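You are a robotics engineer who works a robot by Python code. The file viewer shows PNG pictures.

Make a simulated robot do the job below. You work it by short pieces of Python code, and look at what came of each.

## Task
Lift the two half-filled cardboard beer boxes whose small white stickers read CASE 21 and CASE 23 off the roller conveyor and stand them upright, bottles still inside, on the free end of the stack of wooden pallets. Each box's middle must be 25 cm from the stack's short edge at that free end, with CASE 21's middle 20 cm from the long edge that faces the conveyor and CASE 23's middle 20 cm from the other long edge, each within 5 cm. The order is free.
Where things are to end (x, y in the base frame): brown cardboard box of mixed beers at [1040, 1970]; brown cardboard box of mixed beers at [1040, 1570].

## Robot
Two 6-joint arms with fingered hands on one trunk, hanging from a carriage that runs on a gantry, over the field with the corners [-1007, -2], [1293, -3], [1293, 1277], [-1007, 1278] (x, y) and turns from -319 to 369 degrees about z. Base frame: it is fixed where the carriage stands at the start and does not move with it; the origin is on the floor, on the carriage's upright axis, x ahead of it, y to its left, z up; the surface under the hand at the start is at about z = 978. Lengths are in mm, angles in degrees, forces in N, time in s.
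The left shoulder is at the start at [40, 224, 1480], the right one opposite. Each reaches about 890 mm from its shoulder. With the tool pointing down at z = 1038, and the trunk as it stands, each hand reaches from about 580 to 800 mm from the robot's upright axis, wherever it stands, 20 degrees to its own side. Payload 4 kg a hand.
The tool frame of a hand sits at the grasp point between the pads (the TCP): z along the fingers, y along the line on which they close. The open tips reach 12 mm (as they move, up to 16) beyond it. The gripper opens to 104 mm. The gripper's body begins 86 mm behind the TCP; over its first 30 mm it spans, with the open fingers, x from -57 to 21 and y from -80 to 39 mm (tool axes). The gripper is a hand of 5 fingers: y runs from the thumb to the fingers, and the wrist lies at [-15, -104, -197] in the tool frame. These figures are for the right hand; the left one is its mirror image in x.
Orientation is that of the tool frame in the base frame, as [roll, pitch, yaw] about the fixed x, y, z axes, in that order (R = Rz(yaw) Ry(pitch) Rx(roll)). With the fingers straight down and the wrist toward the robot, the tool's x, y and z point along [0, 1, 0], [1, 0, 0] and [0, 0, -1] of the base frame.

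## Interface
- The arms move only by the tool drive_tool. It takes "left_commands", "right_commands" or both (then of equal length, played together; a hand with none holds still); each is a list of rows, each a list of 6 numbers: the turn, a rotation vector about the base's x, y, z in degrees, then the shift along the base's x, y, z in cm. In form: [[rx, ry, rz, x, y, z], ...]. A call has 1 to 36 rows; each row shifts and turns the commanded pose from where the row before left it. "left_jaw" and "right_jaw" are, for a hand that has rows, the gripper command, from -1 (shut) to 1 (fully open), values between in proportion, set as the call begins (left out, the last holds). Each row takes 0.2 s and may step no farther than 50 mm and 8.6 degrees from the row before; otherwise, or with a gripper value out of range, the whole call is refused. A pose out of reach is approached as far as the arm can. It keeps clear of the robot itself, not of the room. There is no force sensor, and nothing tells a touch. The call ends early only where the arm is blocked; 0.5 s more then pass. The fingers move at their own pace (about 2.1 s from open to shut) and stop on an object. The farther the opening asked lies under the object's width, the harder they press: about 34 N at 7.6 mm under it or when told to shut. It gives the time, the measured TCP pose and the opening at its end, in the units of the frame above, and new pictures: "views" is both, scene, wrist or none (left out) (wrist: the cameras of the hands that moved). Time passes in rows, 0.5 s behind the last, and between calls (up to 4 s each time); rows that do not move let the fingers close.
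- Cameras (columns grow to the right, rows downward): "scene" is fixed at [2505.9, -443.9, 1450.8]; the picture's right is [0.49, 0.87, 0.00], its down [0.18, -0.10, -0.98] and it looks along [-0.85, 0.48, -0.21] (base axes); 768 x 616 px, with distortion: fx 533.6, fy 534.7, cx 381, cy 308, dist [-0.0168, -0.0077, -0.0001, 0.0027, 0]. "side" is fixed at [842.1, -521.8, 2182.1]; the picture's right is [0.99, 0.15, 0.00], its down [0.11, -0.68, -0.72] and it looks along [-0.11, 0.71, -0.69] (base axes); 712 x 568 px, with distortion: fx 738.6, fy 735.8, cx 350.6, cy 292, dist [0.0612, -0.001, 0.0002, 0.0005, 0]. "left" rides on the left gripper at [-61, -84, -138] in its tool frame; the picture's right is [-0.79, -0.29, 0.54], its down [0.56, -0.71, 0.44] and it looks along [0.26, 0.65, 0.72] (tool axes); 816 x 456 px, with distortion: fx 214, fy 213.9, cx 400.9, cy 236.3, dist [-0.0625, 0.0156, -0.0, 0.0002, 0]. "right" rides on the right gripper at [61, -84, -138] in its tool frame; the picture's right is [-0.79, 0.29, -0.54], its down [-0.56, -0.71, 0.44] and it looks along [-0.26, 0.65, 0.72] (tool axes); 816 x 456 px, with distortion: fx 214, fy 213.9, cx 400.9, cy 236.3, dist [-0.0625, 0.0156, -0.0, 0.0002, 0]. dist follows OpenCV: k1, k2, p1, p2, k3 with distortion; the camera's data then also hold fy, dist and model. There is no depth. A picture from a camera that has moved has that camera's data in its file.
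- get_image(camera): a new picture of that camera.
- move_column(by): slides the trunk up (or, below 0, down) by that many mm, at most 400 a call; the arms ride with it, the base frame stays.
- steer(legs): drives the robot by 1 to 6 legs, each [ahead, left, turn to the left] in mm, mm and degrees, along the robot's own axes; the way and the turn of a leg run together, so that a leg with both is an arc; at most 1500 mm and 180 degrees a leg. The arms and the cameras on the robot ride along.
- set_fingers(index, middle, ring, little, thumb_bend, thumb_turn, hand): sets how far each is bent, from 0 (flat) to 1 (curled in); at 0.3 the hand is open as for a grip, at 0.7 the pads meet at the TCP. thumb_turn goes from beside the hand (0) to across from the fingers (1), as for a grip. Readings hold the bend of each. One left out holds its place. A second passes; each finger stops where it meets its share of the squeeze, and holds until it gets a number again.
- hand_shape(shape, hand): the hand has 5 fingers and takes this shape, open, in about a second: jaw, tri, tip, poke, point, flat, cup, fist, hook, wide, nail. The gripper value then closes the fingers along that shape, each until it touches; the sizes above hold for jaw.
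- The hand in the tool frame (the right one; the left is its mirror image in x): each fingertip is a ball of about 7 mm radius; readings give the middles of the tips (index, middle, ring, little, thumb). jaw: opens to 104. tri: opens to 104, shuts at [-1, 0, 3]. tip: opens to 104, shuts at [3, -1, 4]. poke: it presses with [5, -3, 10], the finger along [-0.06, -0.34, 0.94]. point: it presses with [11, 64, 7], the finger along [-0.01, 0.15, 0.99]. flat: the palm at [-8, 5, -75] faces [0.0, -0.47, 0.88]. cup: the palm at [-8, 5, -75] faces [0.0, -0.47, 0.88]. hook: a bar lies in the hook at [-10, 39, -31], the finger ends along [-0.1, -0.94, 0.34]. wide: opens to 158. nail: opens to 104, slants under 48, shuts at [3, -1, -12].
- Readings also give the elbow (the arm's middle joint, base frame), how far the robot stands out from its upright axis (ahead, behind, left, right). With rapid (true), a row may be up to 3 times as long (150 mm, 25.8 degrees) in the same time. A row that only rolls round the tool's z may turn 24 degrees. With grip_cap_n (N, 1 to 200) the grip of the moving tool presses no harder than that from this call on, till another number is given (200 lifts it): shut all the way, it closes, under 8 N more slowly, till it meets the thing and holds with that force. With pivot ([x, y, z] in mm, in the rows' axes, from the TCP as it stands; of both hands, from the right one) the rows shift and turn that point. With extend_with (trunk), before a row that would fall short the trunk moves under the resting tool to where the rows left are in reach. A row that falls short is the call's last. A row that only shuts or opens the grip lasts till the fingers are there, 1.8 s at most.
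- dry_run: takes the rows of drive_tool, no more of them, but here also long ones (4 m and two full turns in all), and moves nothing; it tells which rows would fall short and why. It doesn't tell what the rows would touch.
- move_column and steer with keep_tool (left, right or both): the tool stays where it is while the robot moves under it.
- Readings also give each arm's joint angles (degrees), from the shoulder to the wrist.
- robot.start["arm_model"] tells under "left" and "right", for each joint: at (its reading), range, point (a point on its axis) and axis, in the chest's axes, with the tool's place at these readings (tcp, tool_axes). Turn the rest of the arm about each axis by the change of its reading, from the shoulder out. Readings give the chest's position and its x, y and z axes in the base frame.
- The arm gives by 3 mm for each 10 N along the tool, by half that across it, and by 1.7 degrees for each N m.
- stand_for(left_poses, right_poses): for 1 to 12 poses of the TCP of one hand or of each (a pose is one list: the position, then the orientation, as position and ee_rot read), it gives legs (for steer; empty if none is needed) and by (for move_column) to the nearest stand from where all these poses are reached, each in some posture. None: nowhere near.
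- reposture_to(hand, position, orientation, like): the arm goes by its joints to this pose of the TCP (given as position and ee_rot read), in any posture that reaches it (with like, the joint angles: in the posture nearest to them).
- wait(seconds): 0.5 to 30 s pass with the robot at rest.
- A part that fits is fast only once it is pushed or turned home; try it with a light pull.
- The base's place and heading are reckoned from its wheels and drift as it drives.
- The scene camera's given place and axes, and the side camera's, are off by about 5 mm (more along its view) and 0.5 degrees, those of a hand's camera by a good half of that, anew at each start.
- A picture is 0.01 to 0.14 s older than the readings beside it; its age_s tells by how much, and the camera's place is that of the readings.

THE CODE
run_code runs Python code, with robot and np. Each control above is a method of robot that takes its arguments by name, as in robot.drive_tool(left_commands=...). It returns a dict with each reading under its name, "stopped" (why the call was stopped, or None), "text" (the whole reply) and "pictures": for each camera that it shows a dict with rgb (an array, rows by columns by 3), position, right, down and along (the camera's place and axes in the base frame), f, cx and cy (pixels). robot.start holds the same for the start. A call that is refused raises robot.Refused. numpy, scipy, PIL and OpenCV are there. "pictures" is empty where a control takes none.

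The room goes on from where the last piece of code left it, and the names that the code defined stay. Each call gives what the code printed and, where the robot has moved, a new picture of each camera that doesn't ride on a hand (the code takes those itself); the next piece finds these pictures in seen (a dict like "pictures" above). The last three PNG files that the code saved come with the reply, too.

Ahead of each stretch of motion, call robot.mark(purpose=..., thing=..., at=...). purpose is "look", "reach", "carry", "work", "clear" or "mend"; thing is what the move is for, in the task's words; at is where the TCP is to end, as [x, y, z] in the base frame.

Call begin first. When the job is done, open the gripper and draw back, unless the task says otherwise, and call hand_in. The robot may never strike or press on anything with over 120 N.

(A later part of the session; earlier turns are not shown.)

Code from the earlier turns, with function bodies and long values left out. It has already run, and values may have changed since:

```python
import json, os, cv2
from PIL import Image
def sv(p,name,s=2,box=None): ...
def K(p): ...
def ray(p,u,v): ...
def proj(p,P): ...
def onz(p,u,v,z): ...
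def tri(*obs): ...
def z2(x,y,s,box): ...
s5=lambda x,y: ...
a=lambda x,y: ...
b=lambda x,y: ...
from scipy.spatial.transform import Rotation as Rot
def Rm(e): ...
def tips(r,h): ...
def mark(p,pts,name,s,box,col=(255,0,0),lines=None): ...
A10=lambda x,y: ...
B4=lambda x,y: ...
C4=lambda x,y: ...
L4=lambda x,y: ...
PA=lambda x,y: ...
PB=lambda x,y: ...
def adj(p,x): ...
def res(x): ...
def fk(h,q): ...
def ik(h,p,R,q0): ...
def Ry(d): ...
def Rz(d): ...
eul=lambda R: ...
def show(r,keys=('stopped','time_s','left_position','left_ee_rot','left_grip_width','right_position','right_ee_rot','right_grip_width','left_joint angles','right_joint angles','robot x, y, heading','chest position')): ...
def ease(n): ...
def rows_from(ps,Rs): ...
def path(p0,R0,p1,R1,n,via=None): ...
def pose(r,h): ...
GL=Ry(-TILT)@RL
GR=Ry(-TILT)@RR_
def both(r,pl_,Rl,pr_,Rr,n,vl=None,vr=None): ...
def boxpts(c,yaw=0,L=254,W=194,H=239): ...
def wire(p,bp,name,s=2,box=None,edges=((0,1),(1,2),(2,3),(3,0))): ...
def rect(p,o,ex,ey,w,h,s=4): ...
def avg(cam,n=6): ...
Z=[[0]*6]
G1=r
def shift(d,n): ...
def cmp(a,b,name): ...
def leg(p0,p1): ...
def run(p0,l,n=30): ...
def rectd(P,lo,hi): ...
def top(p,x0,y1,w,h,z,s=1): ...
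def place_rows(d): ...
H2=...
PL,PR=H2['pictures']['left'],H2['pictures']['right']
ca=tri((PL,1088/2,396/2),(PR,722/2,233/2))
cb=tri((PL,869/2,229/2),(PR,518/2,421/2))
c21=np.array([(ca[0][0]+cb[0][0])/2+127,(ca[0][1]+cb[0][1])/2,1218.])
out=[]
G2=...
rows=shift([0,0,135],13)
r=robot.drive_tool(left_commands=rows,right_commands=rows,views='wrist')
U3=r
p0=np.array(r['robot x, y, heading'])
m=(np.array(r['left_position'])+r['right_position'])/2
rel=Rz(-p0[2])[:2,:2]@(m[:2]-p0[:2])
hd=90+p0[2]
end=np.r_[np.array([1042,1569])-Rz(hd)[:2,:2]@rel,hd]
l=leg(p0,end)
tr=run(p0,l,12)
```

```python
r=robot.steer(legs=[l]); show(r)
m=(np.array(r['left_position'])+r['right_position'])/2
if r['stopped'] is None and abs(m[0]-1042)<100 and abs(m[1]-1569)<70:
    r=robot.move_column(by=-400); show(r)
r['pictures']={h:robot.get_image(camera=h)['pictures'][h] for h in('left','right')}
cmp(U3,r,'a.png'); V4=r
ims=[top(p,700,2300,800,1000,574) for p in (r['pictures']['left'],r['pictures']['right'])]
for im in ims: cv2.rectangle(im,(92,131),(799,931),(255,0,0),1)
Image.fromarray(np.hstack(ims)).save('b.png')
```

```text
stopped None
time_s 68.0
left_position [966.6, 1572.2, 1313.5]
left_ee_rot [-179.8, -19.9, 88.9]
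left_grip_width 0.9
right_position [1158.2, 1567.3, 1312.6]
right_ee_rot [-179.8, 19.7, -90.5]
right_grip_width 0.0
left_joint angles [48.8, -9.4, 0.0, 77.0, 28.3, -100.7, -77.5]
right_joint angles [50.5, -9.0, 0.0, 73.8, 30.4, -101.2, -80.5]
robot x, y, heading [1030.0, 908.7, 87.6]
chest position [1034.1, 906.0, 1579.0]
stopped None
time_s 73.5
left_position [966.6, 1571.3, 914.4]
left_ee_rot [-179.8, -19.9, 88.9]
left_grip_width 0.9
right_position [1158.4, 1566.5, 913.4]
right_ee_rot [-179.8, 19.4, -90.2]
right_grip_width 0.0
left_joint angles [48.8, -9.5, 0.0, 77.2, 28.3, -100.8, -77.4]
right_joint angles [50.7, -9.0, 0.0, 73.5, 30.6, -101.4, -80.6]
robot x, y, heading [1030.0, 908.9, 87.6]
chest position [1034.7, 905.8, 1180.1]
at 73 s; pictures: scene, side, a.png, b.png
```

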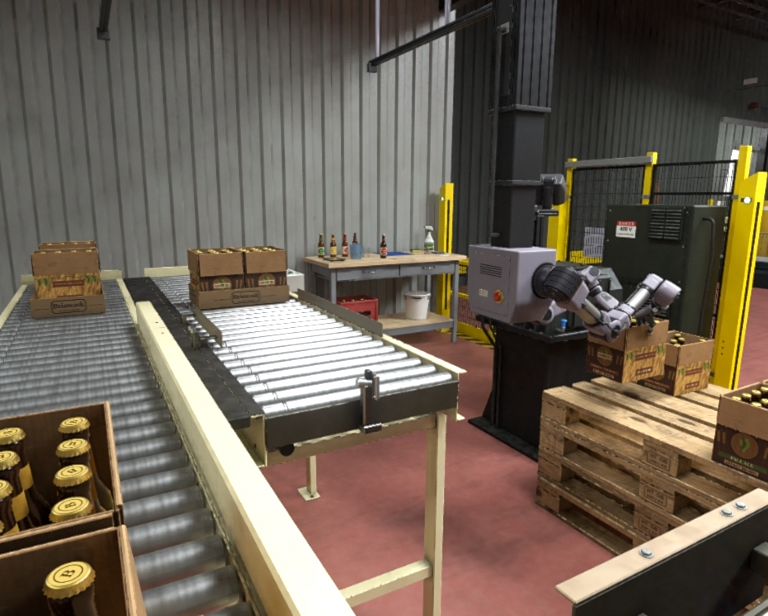

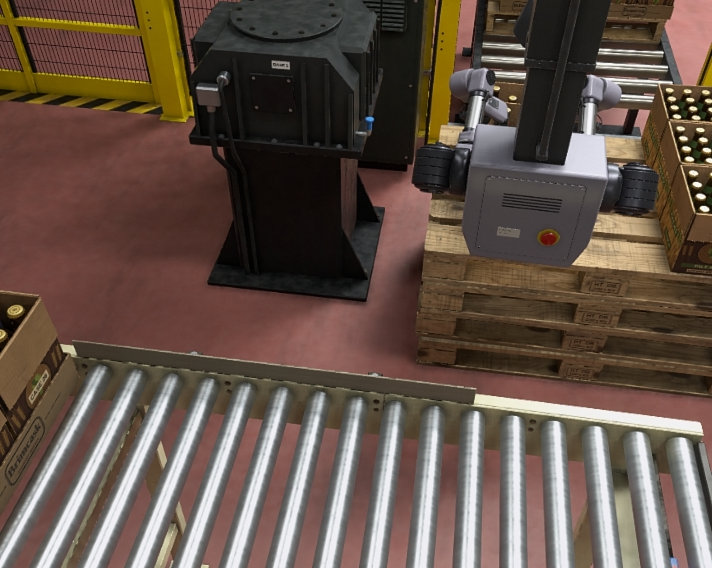

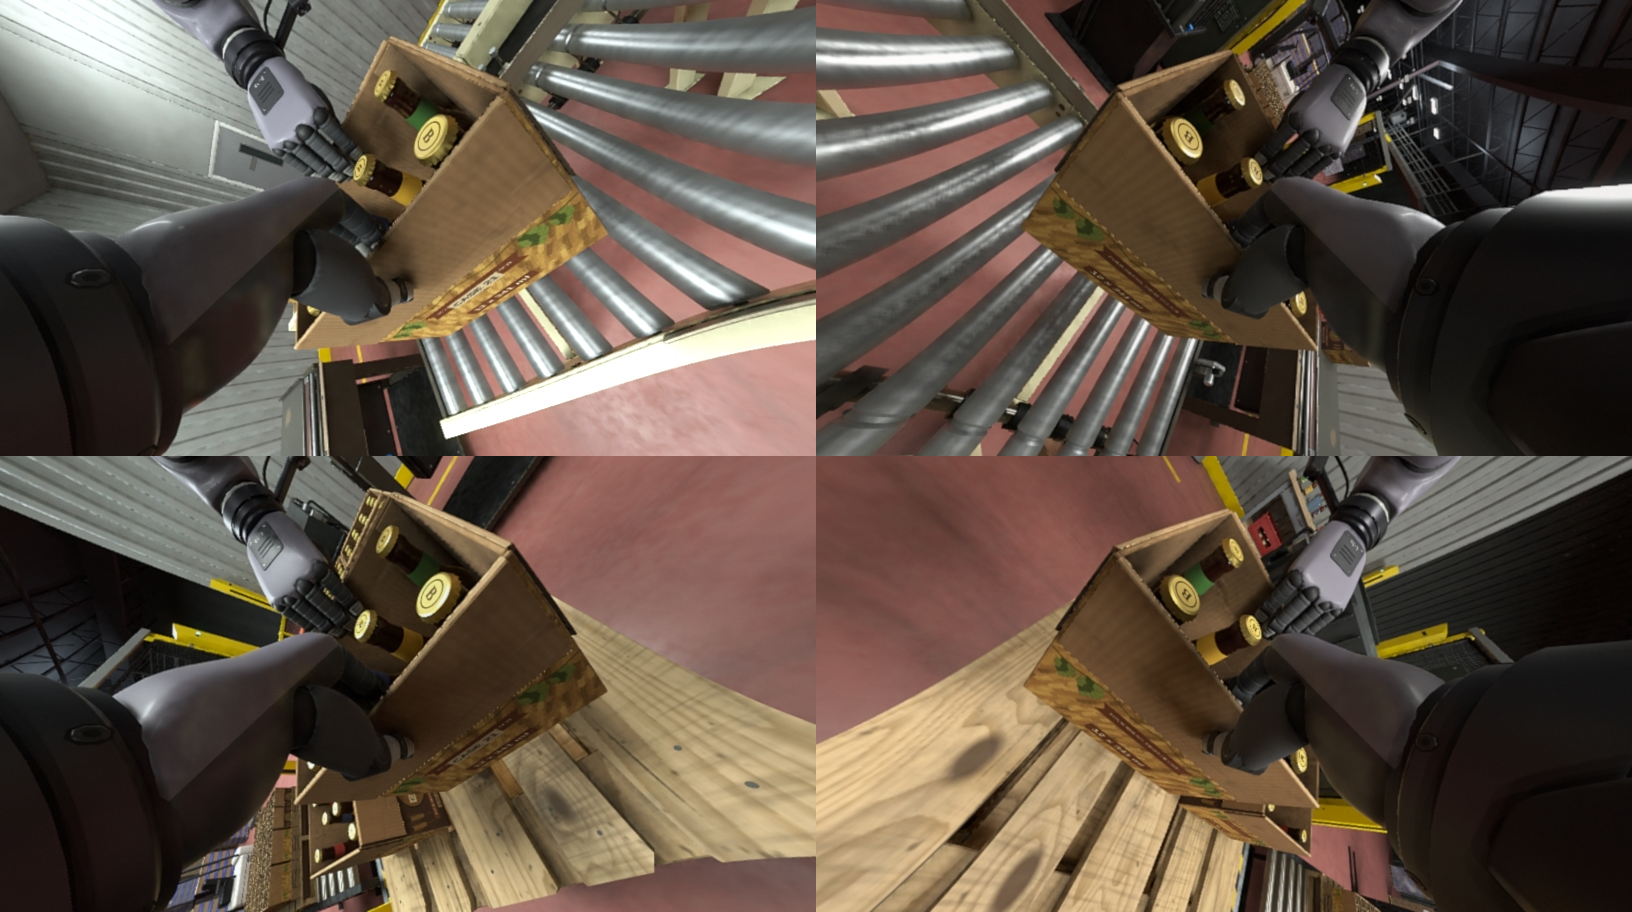

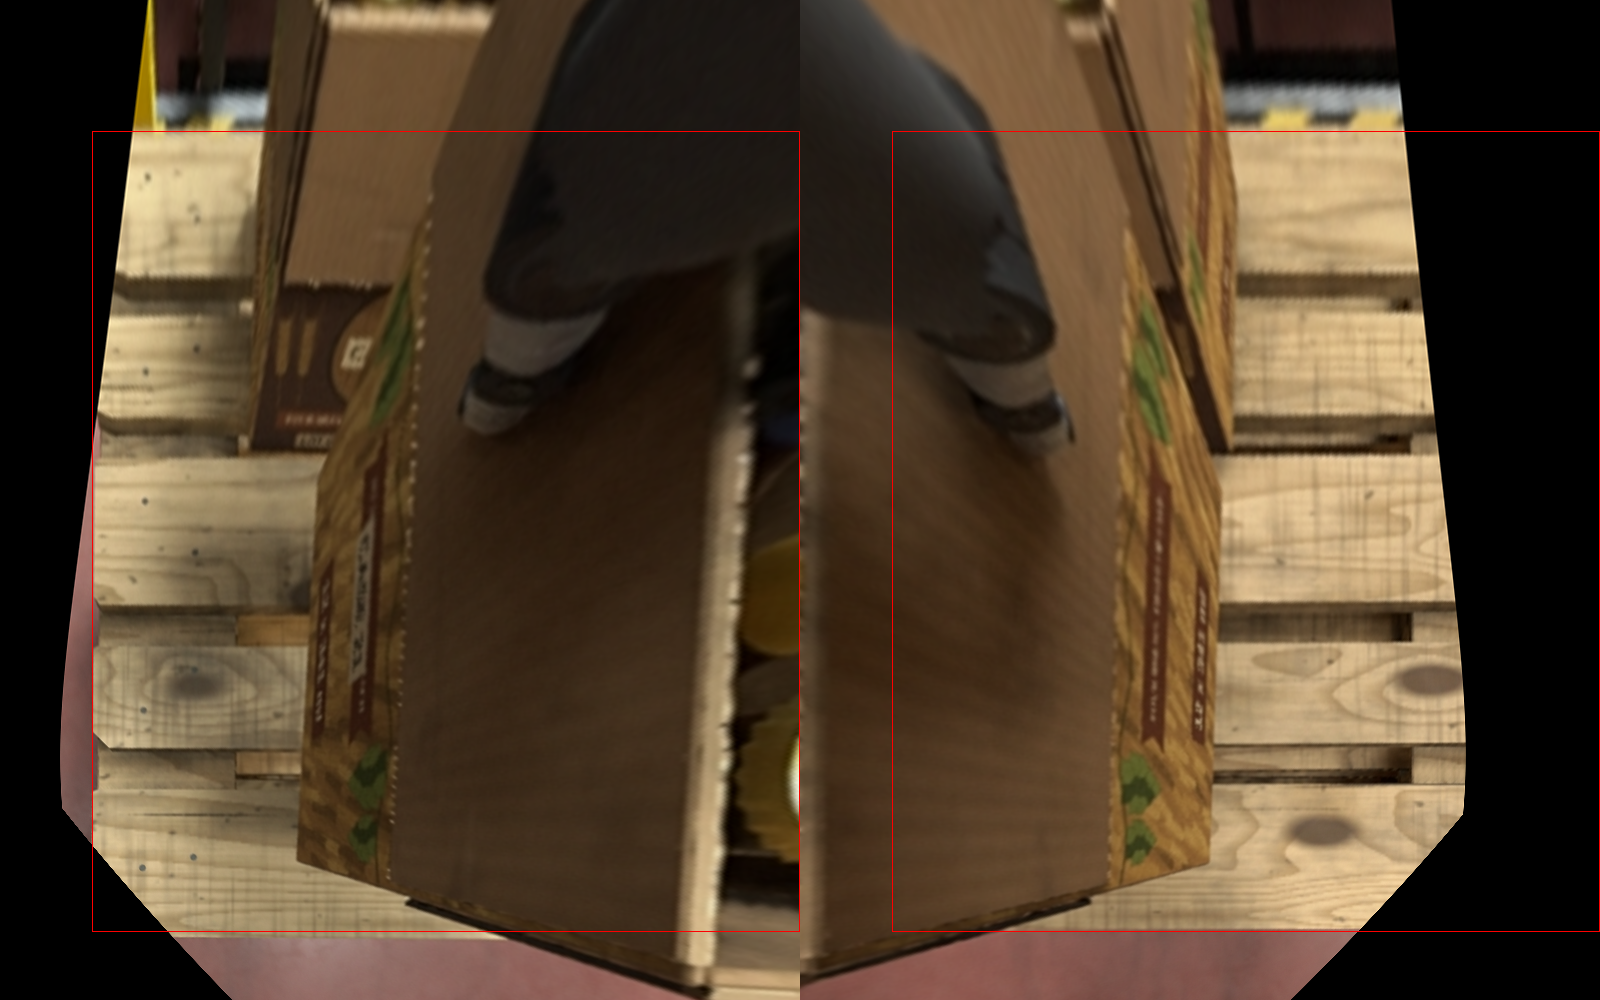

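```python
m=(np.array(r['left_position'])+r['right_position'])/2
d=np.array([1042,1568,772.5])-m; print(d)
rows=place_rows(d)
dr=robot.dry_run(left_commands=rows,right_commands=rows)['text']; print(dr)
if dr.startswith('every row'):
    r=robot.drive_tool(left_commands=rows,right_commands=rows,views='wrist'); show(r)
    cmp(V4,r,'a.png'); V5=r
    sv(avg('scene'),'b.png',6,(550,290,730,450))
```

```text
[ -20.5   -0.9 -141.4]
every row is in reach
left fingertips at the last pose, as now bent (base frame): [[952.0, 1566.0, 766.0], [953.0, 1582.0, 771.0], [954.0, 1596.0, 779.0], [954.0, 1609.0, 797.0], [938.0, 1573.0, 769.0]]
right fingertips at the last pose, as now bent (base frame): [[1134.0, 1564.0, 766.0], [1134.0, 1580.0, 771.0], [1134.0, 1593.0, 781.0], [1135.0, 1606.0, 798.0], [1148.0, 1569.0, 770.0]]
stopped None
time_s 76.8
left_position [946.4, 1571.1, 775.2]
left_ee_rot [-179.8, -19.9, 89.0]
left_grip_width 0.9
right_position [1136.4, 1567.3, 776.1]
right_ee_rot [-179.8, 19.6, -90.2]
right_grip_width 0.0
left_joint angles [41.0, -6.0, 0.0, 65.8, 30.7, -85.2, -88.6]
right_joint angles [44.1, -10.3, 0.0, 59.5, 28.4, -83.8, -91.1]
robot x, y, heading [1030.0, 908.8, 87.6]
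chest position [1033.0, 906.5, 1180.0]
at 77 s; pictures: scene, side, a.png, b.png
```

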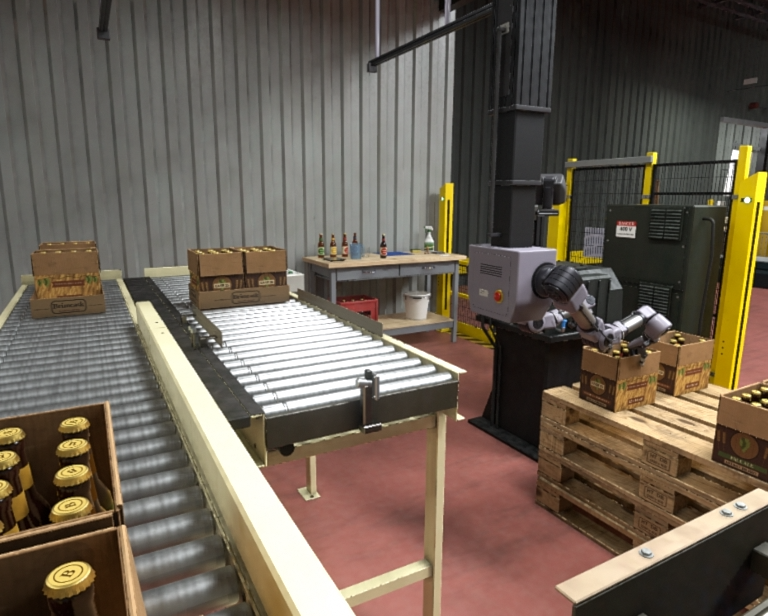

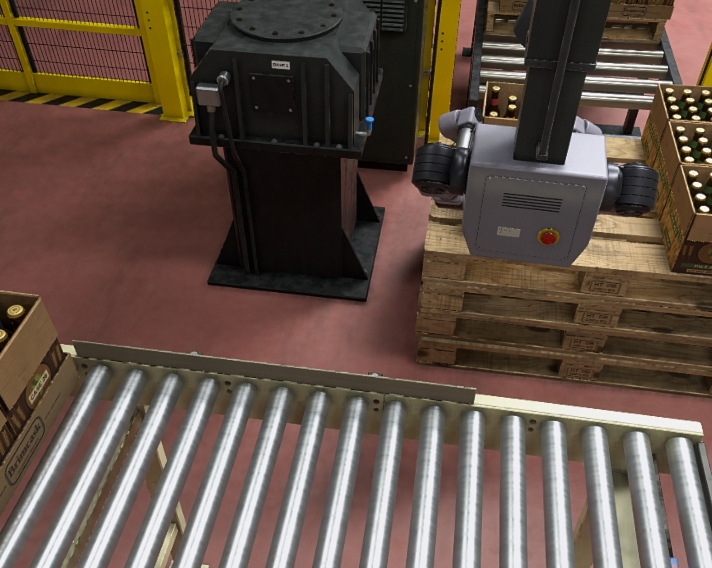

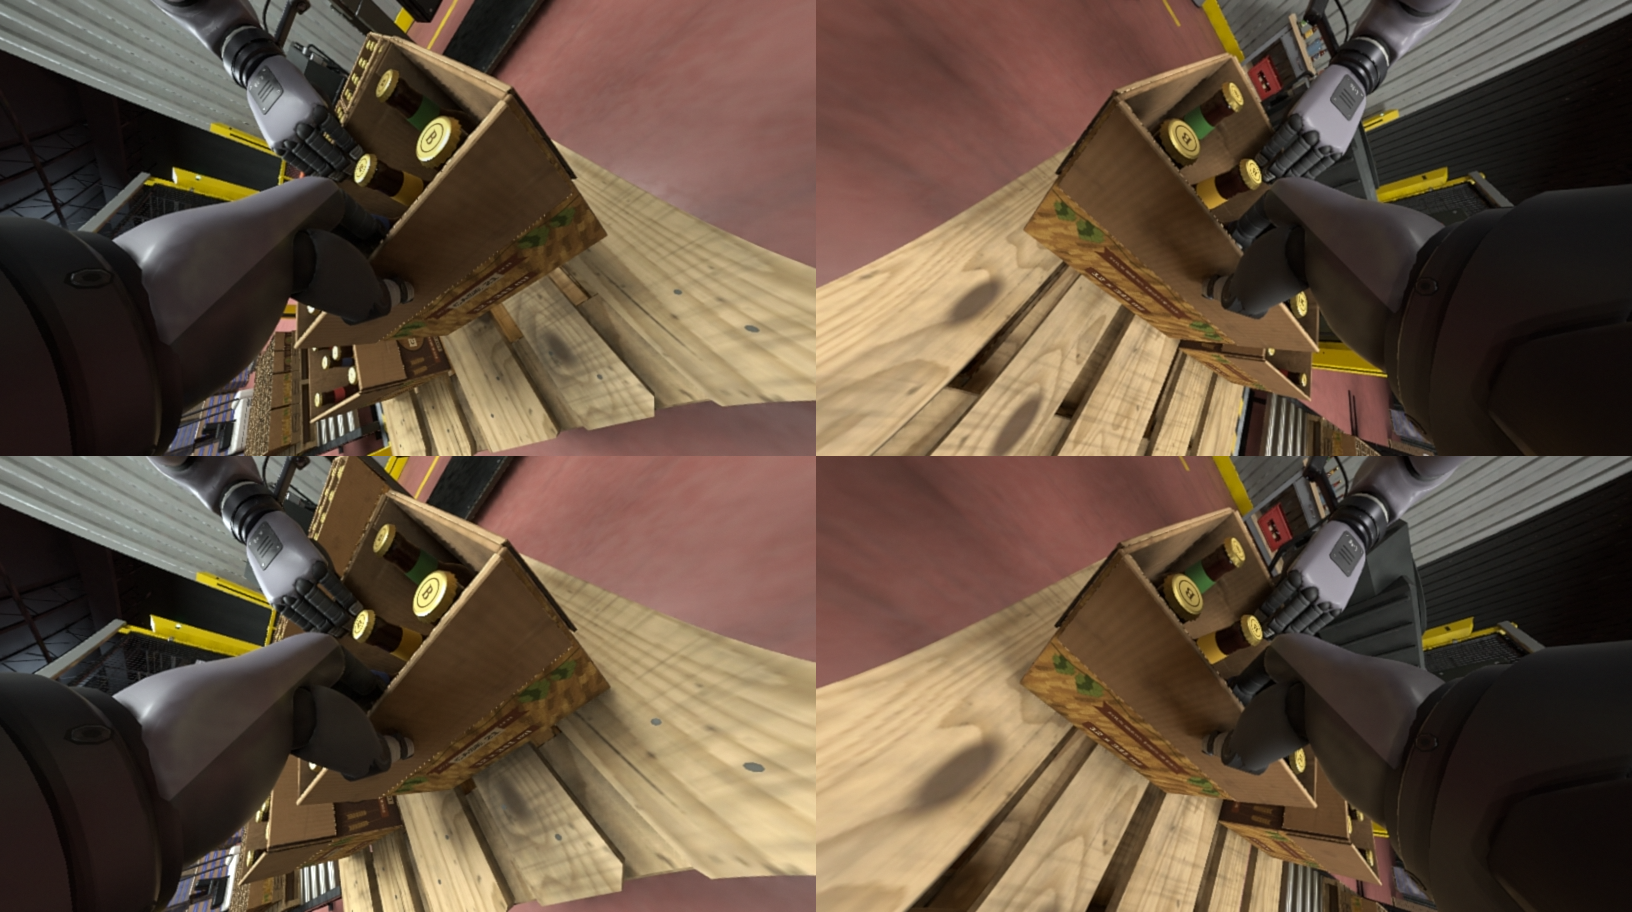

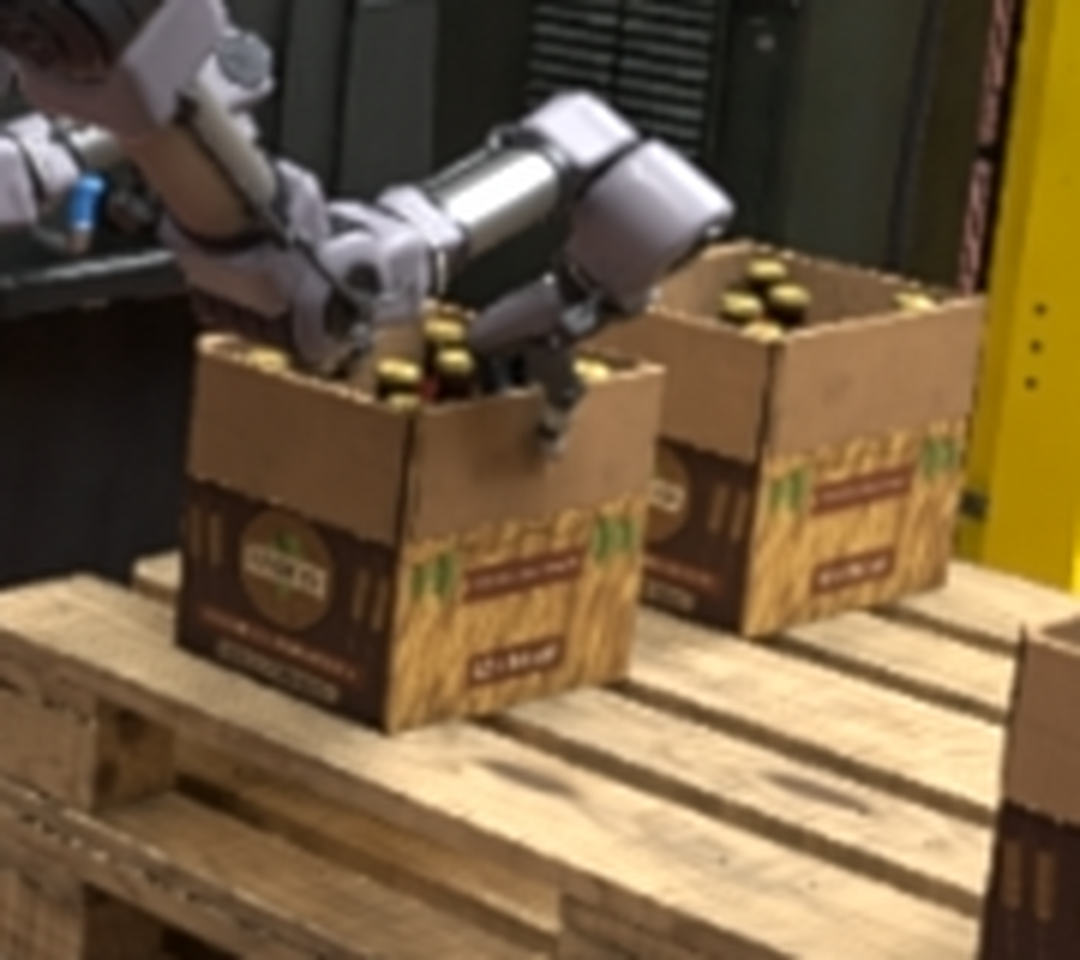

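```python
robot.mark(purpose='clear',thing='beer box CASE 21',at=[890,1540,1000])
r=robot.drive_tool(left_commands=Z,right_commands=Z,left_jaw=0.1,right_jaw=0.1); show(r)
if r['left_grip_width']>50 and r['right_grip_width']>50:
    rows=shift([0,0,105],7)
    r=robot.drive_tool(left_commands=rows,right_commands=rows,views='wrist'); show(r); W2=r
    lr,rr=shift([-70,-20,100],8),shift([70,-20,100],8)
    dr=robot.dry_run(left_commands=lr,right_commands=rr)['text']; print(dr)
    if dr.startswith('every row'):
        r=robot.drive_tool(left_commands=lr,right_commands=rr,left_jaw=1,right_jaw=1,views='wrist'); show(r)
    F=r
    for h in('left','right'):
        p=F['pictures'][h]; pts=[]
        for cc in ([1042,1568,814],[1042,1968,814]):
            bp=boxpts(cc,89.5); pts+=[np.linspace(bp[i],bp[(i+1)%4],8) for i in range(4)]
        mark(p,np.concatenate(pts),h[0]+'.png',2,(0,0,816,456))
    sv(avg('scene'),'b.png',5,(520,260,768,470))
```

```text
stopped None
time_s 79.6
left_position [946.7, 1570.9, 771.5]
left_ee_rot [-179.8, -20.0, 89.0]
left_grip_width 55.2
right_position [1137.1, 1568.9, 772.8]
right_ee_rot [-179.9, 19.6, -90.6]
right_grip_width 57.2
left_joint angles [40.4, -6.0, 0.0, 66.1, 30.7, -85.0, -88.7]
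right_joint angles [43.8, -10.3, 0.0, 59.3, 28.3, -83.1, -91.1]
robot x, y, heading [1030.0, 908.9, 87.6]
chest position [1034.6, 909.7, 1179.0]
stopped None
time_s 81.4
left_position [946.4, 1571.5, 877.4]
left_ee_rot [-179.8, -20.0, 89.0]
left_grip_width 55.2
right_position [1137.0, 1568.4, 878.1]
right_ee_rot [-179.9, 19.6, -90.6]
right_grip_width 57.2
left_joint angles [45.0, -6.8, 0.0, 77.1, 30.3, -98.1, -80.2]
right_joint angles [47.9, -11.4, 0.0, 71.2, 27.6, -96.6, -82.6]
robot x, y, heading [1030.0, 908.9, 87.6]
chest position [1034.6, 910.0, 1179.0]
every row is in reach
left fingertips at the last pose, as now bent (base frame): [[911.0, 1543.0, 969.0], [911.0, 1561.0, 976.0], [911.0, 1578.0, 986.0], [913.0, 1594.0, 1005.0], [840.0, 1553.0, 974.0]]
right fingertips at the last pose, as now bent (base frame): [[1173.0, 1542.0, 970.0], [1172.0, 1560.0, 977.0], [1172.0, 1576.0, 987.0], [1172.0, 1593.0, 1006.0], [1245.0, 1549.0, 974.0]]
stopped None
time_s 83.4
left_position [877.3, 1551.2, 975.4]
left_ee_rot [-179.9, -20.0, 89.1]
left_grip_width 99.2
right_position [1206.8, 1549.2, 977.5]
right_ee_rot [-179.9, 19.7, -90.6]
right_grip_width 102.3
left_joint angles [49.8, 2.7, 0.0, 89.0, 42.4, -112.1, -70.8]
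right_joint angles [52.9, -2.8, 0.0, 83.0, 38.2, -111.4, -74.5]
robot x, y, heading [1030.0, 908.9, 87.6]
chest position [1034.7, 910.0, 1179.0]
at 83 s; pictures: scene, side, l.png, r.png, b.png
```

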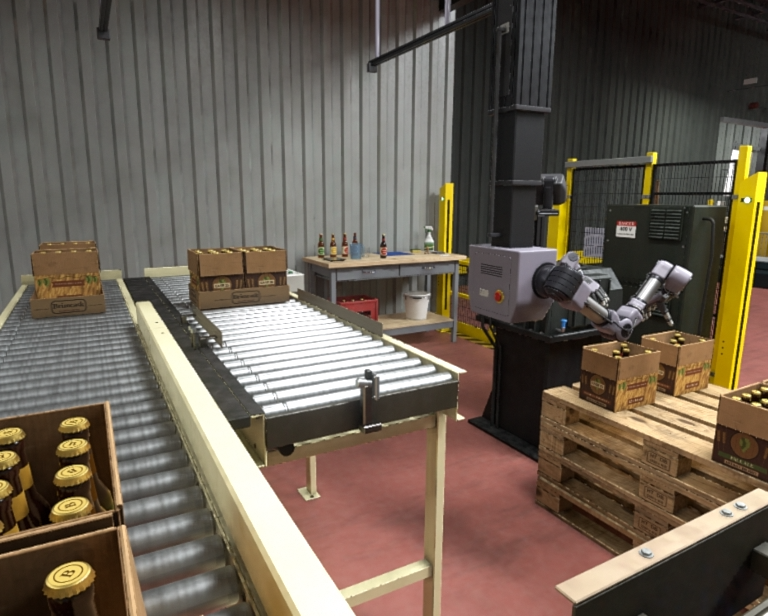

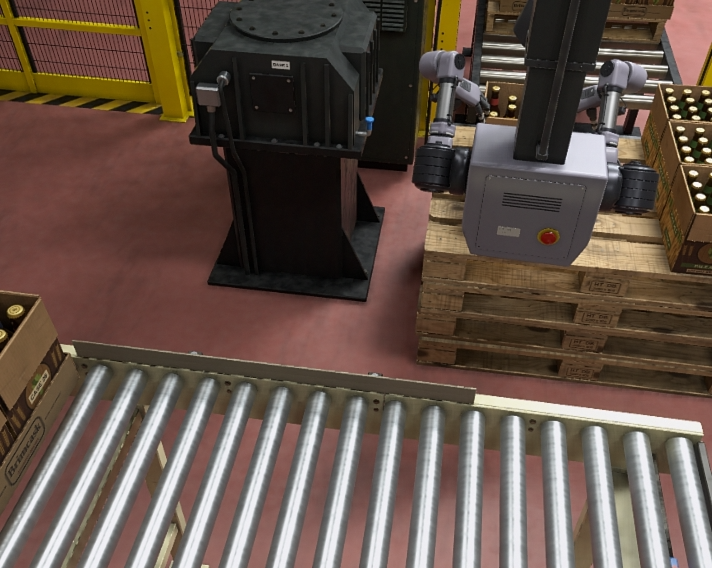

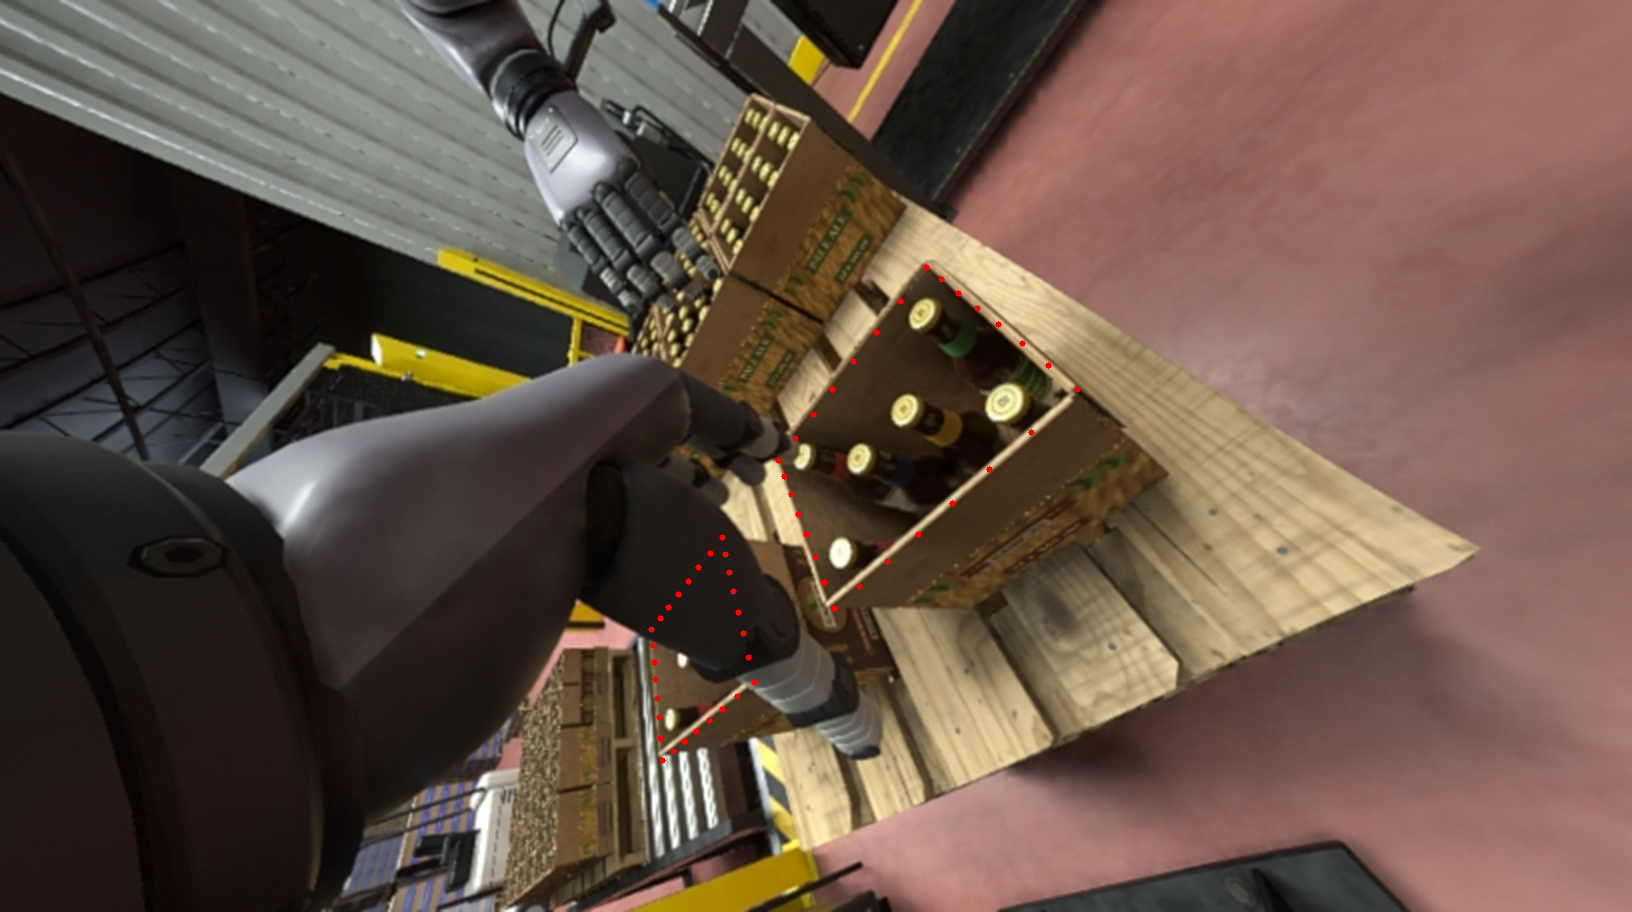

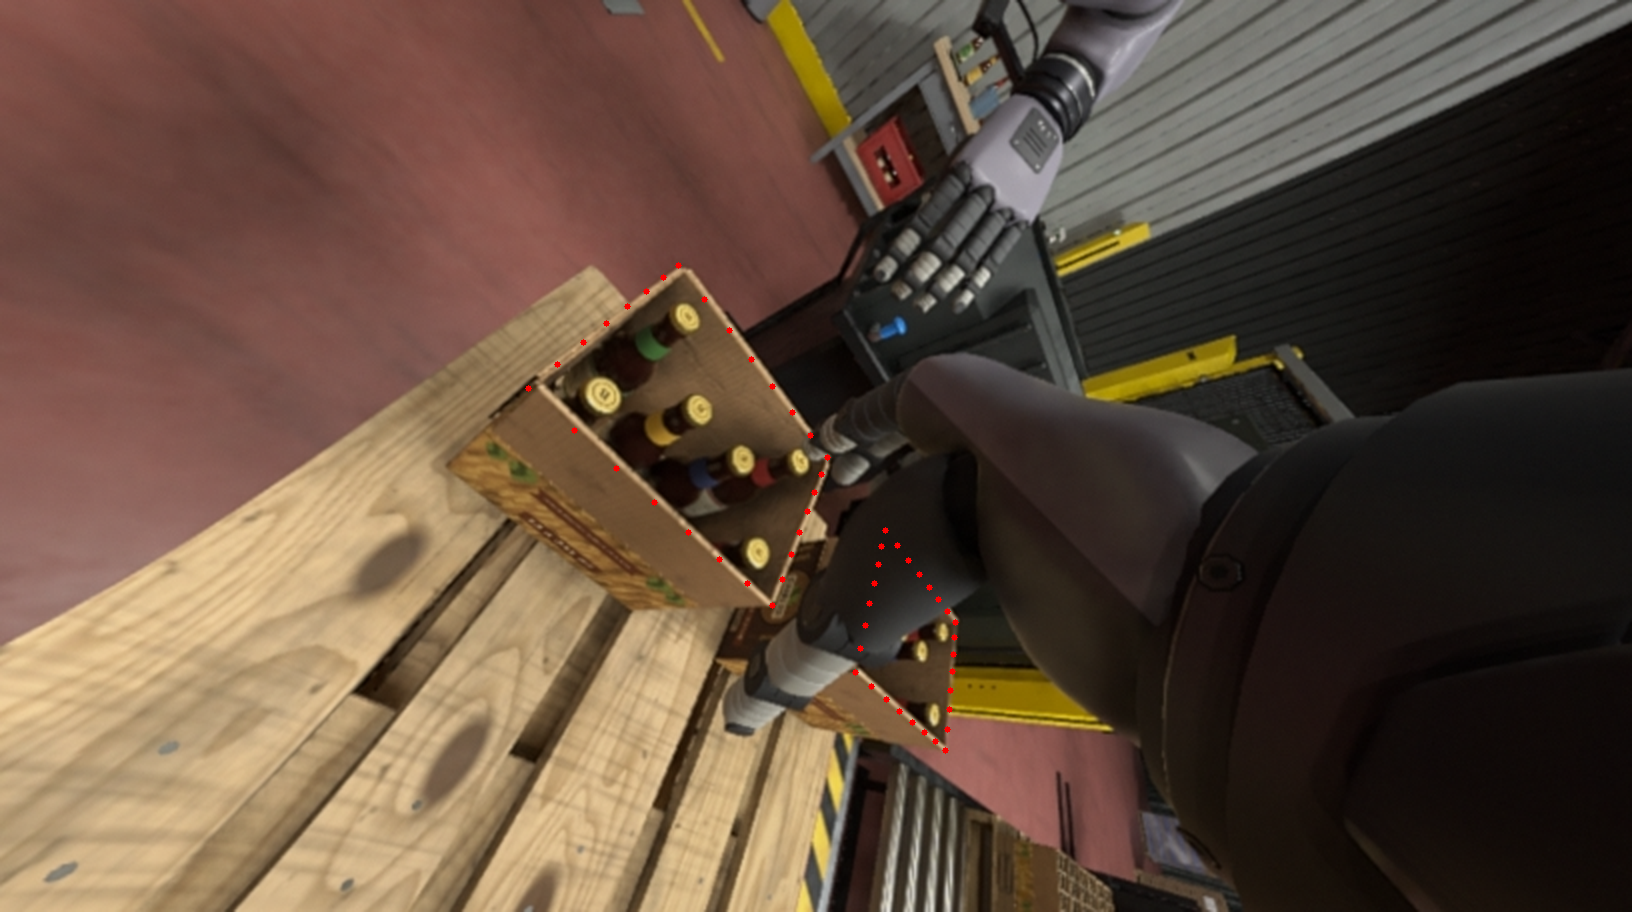

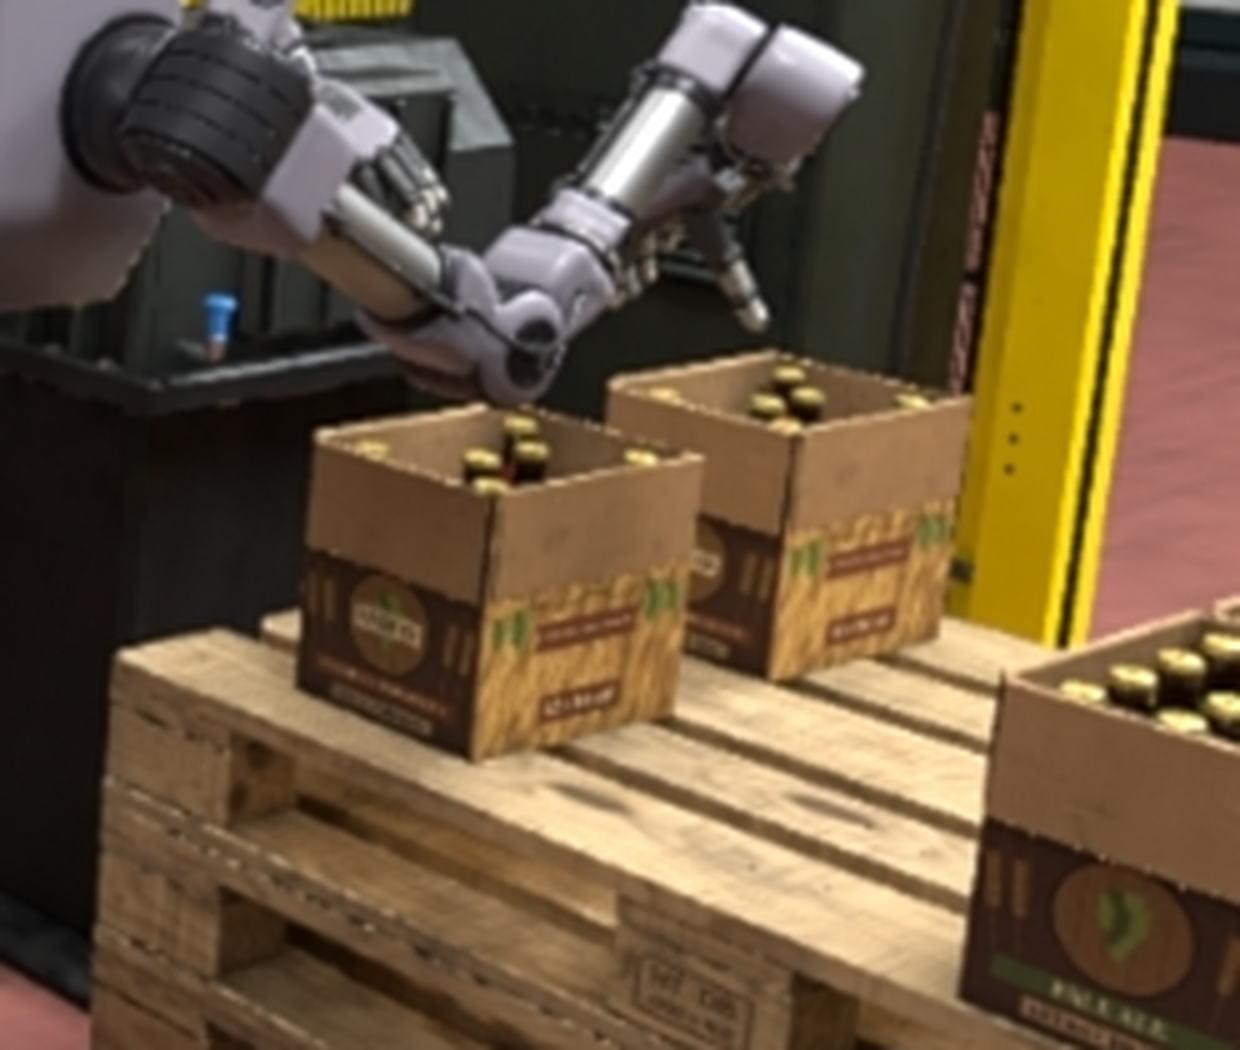

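Request:
hand_in()

```text
Handed in.
```

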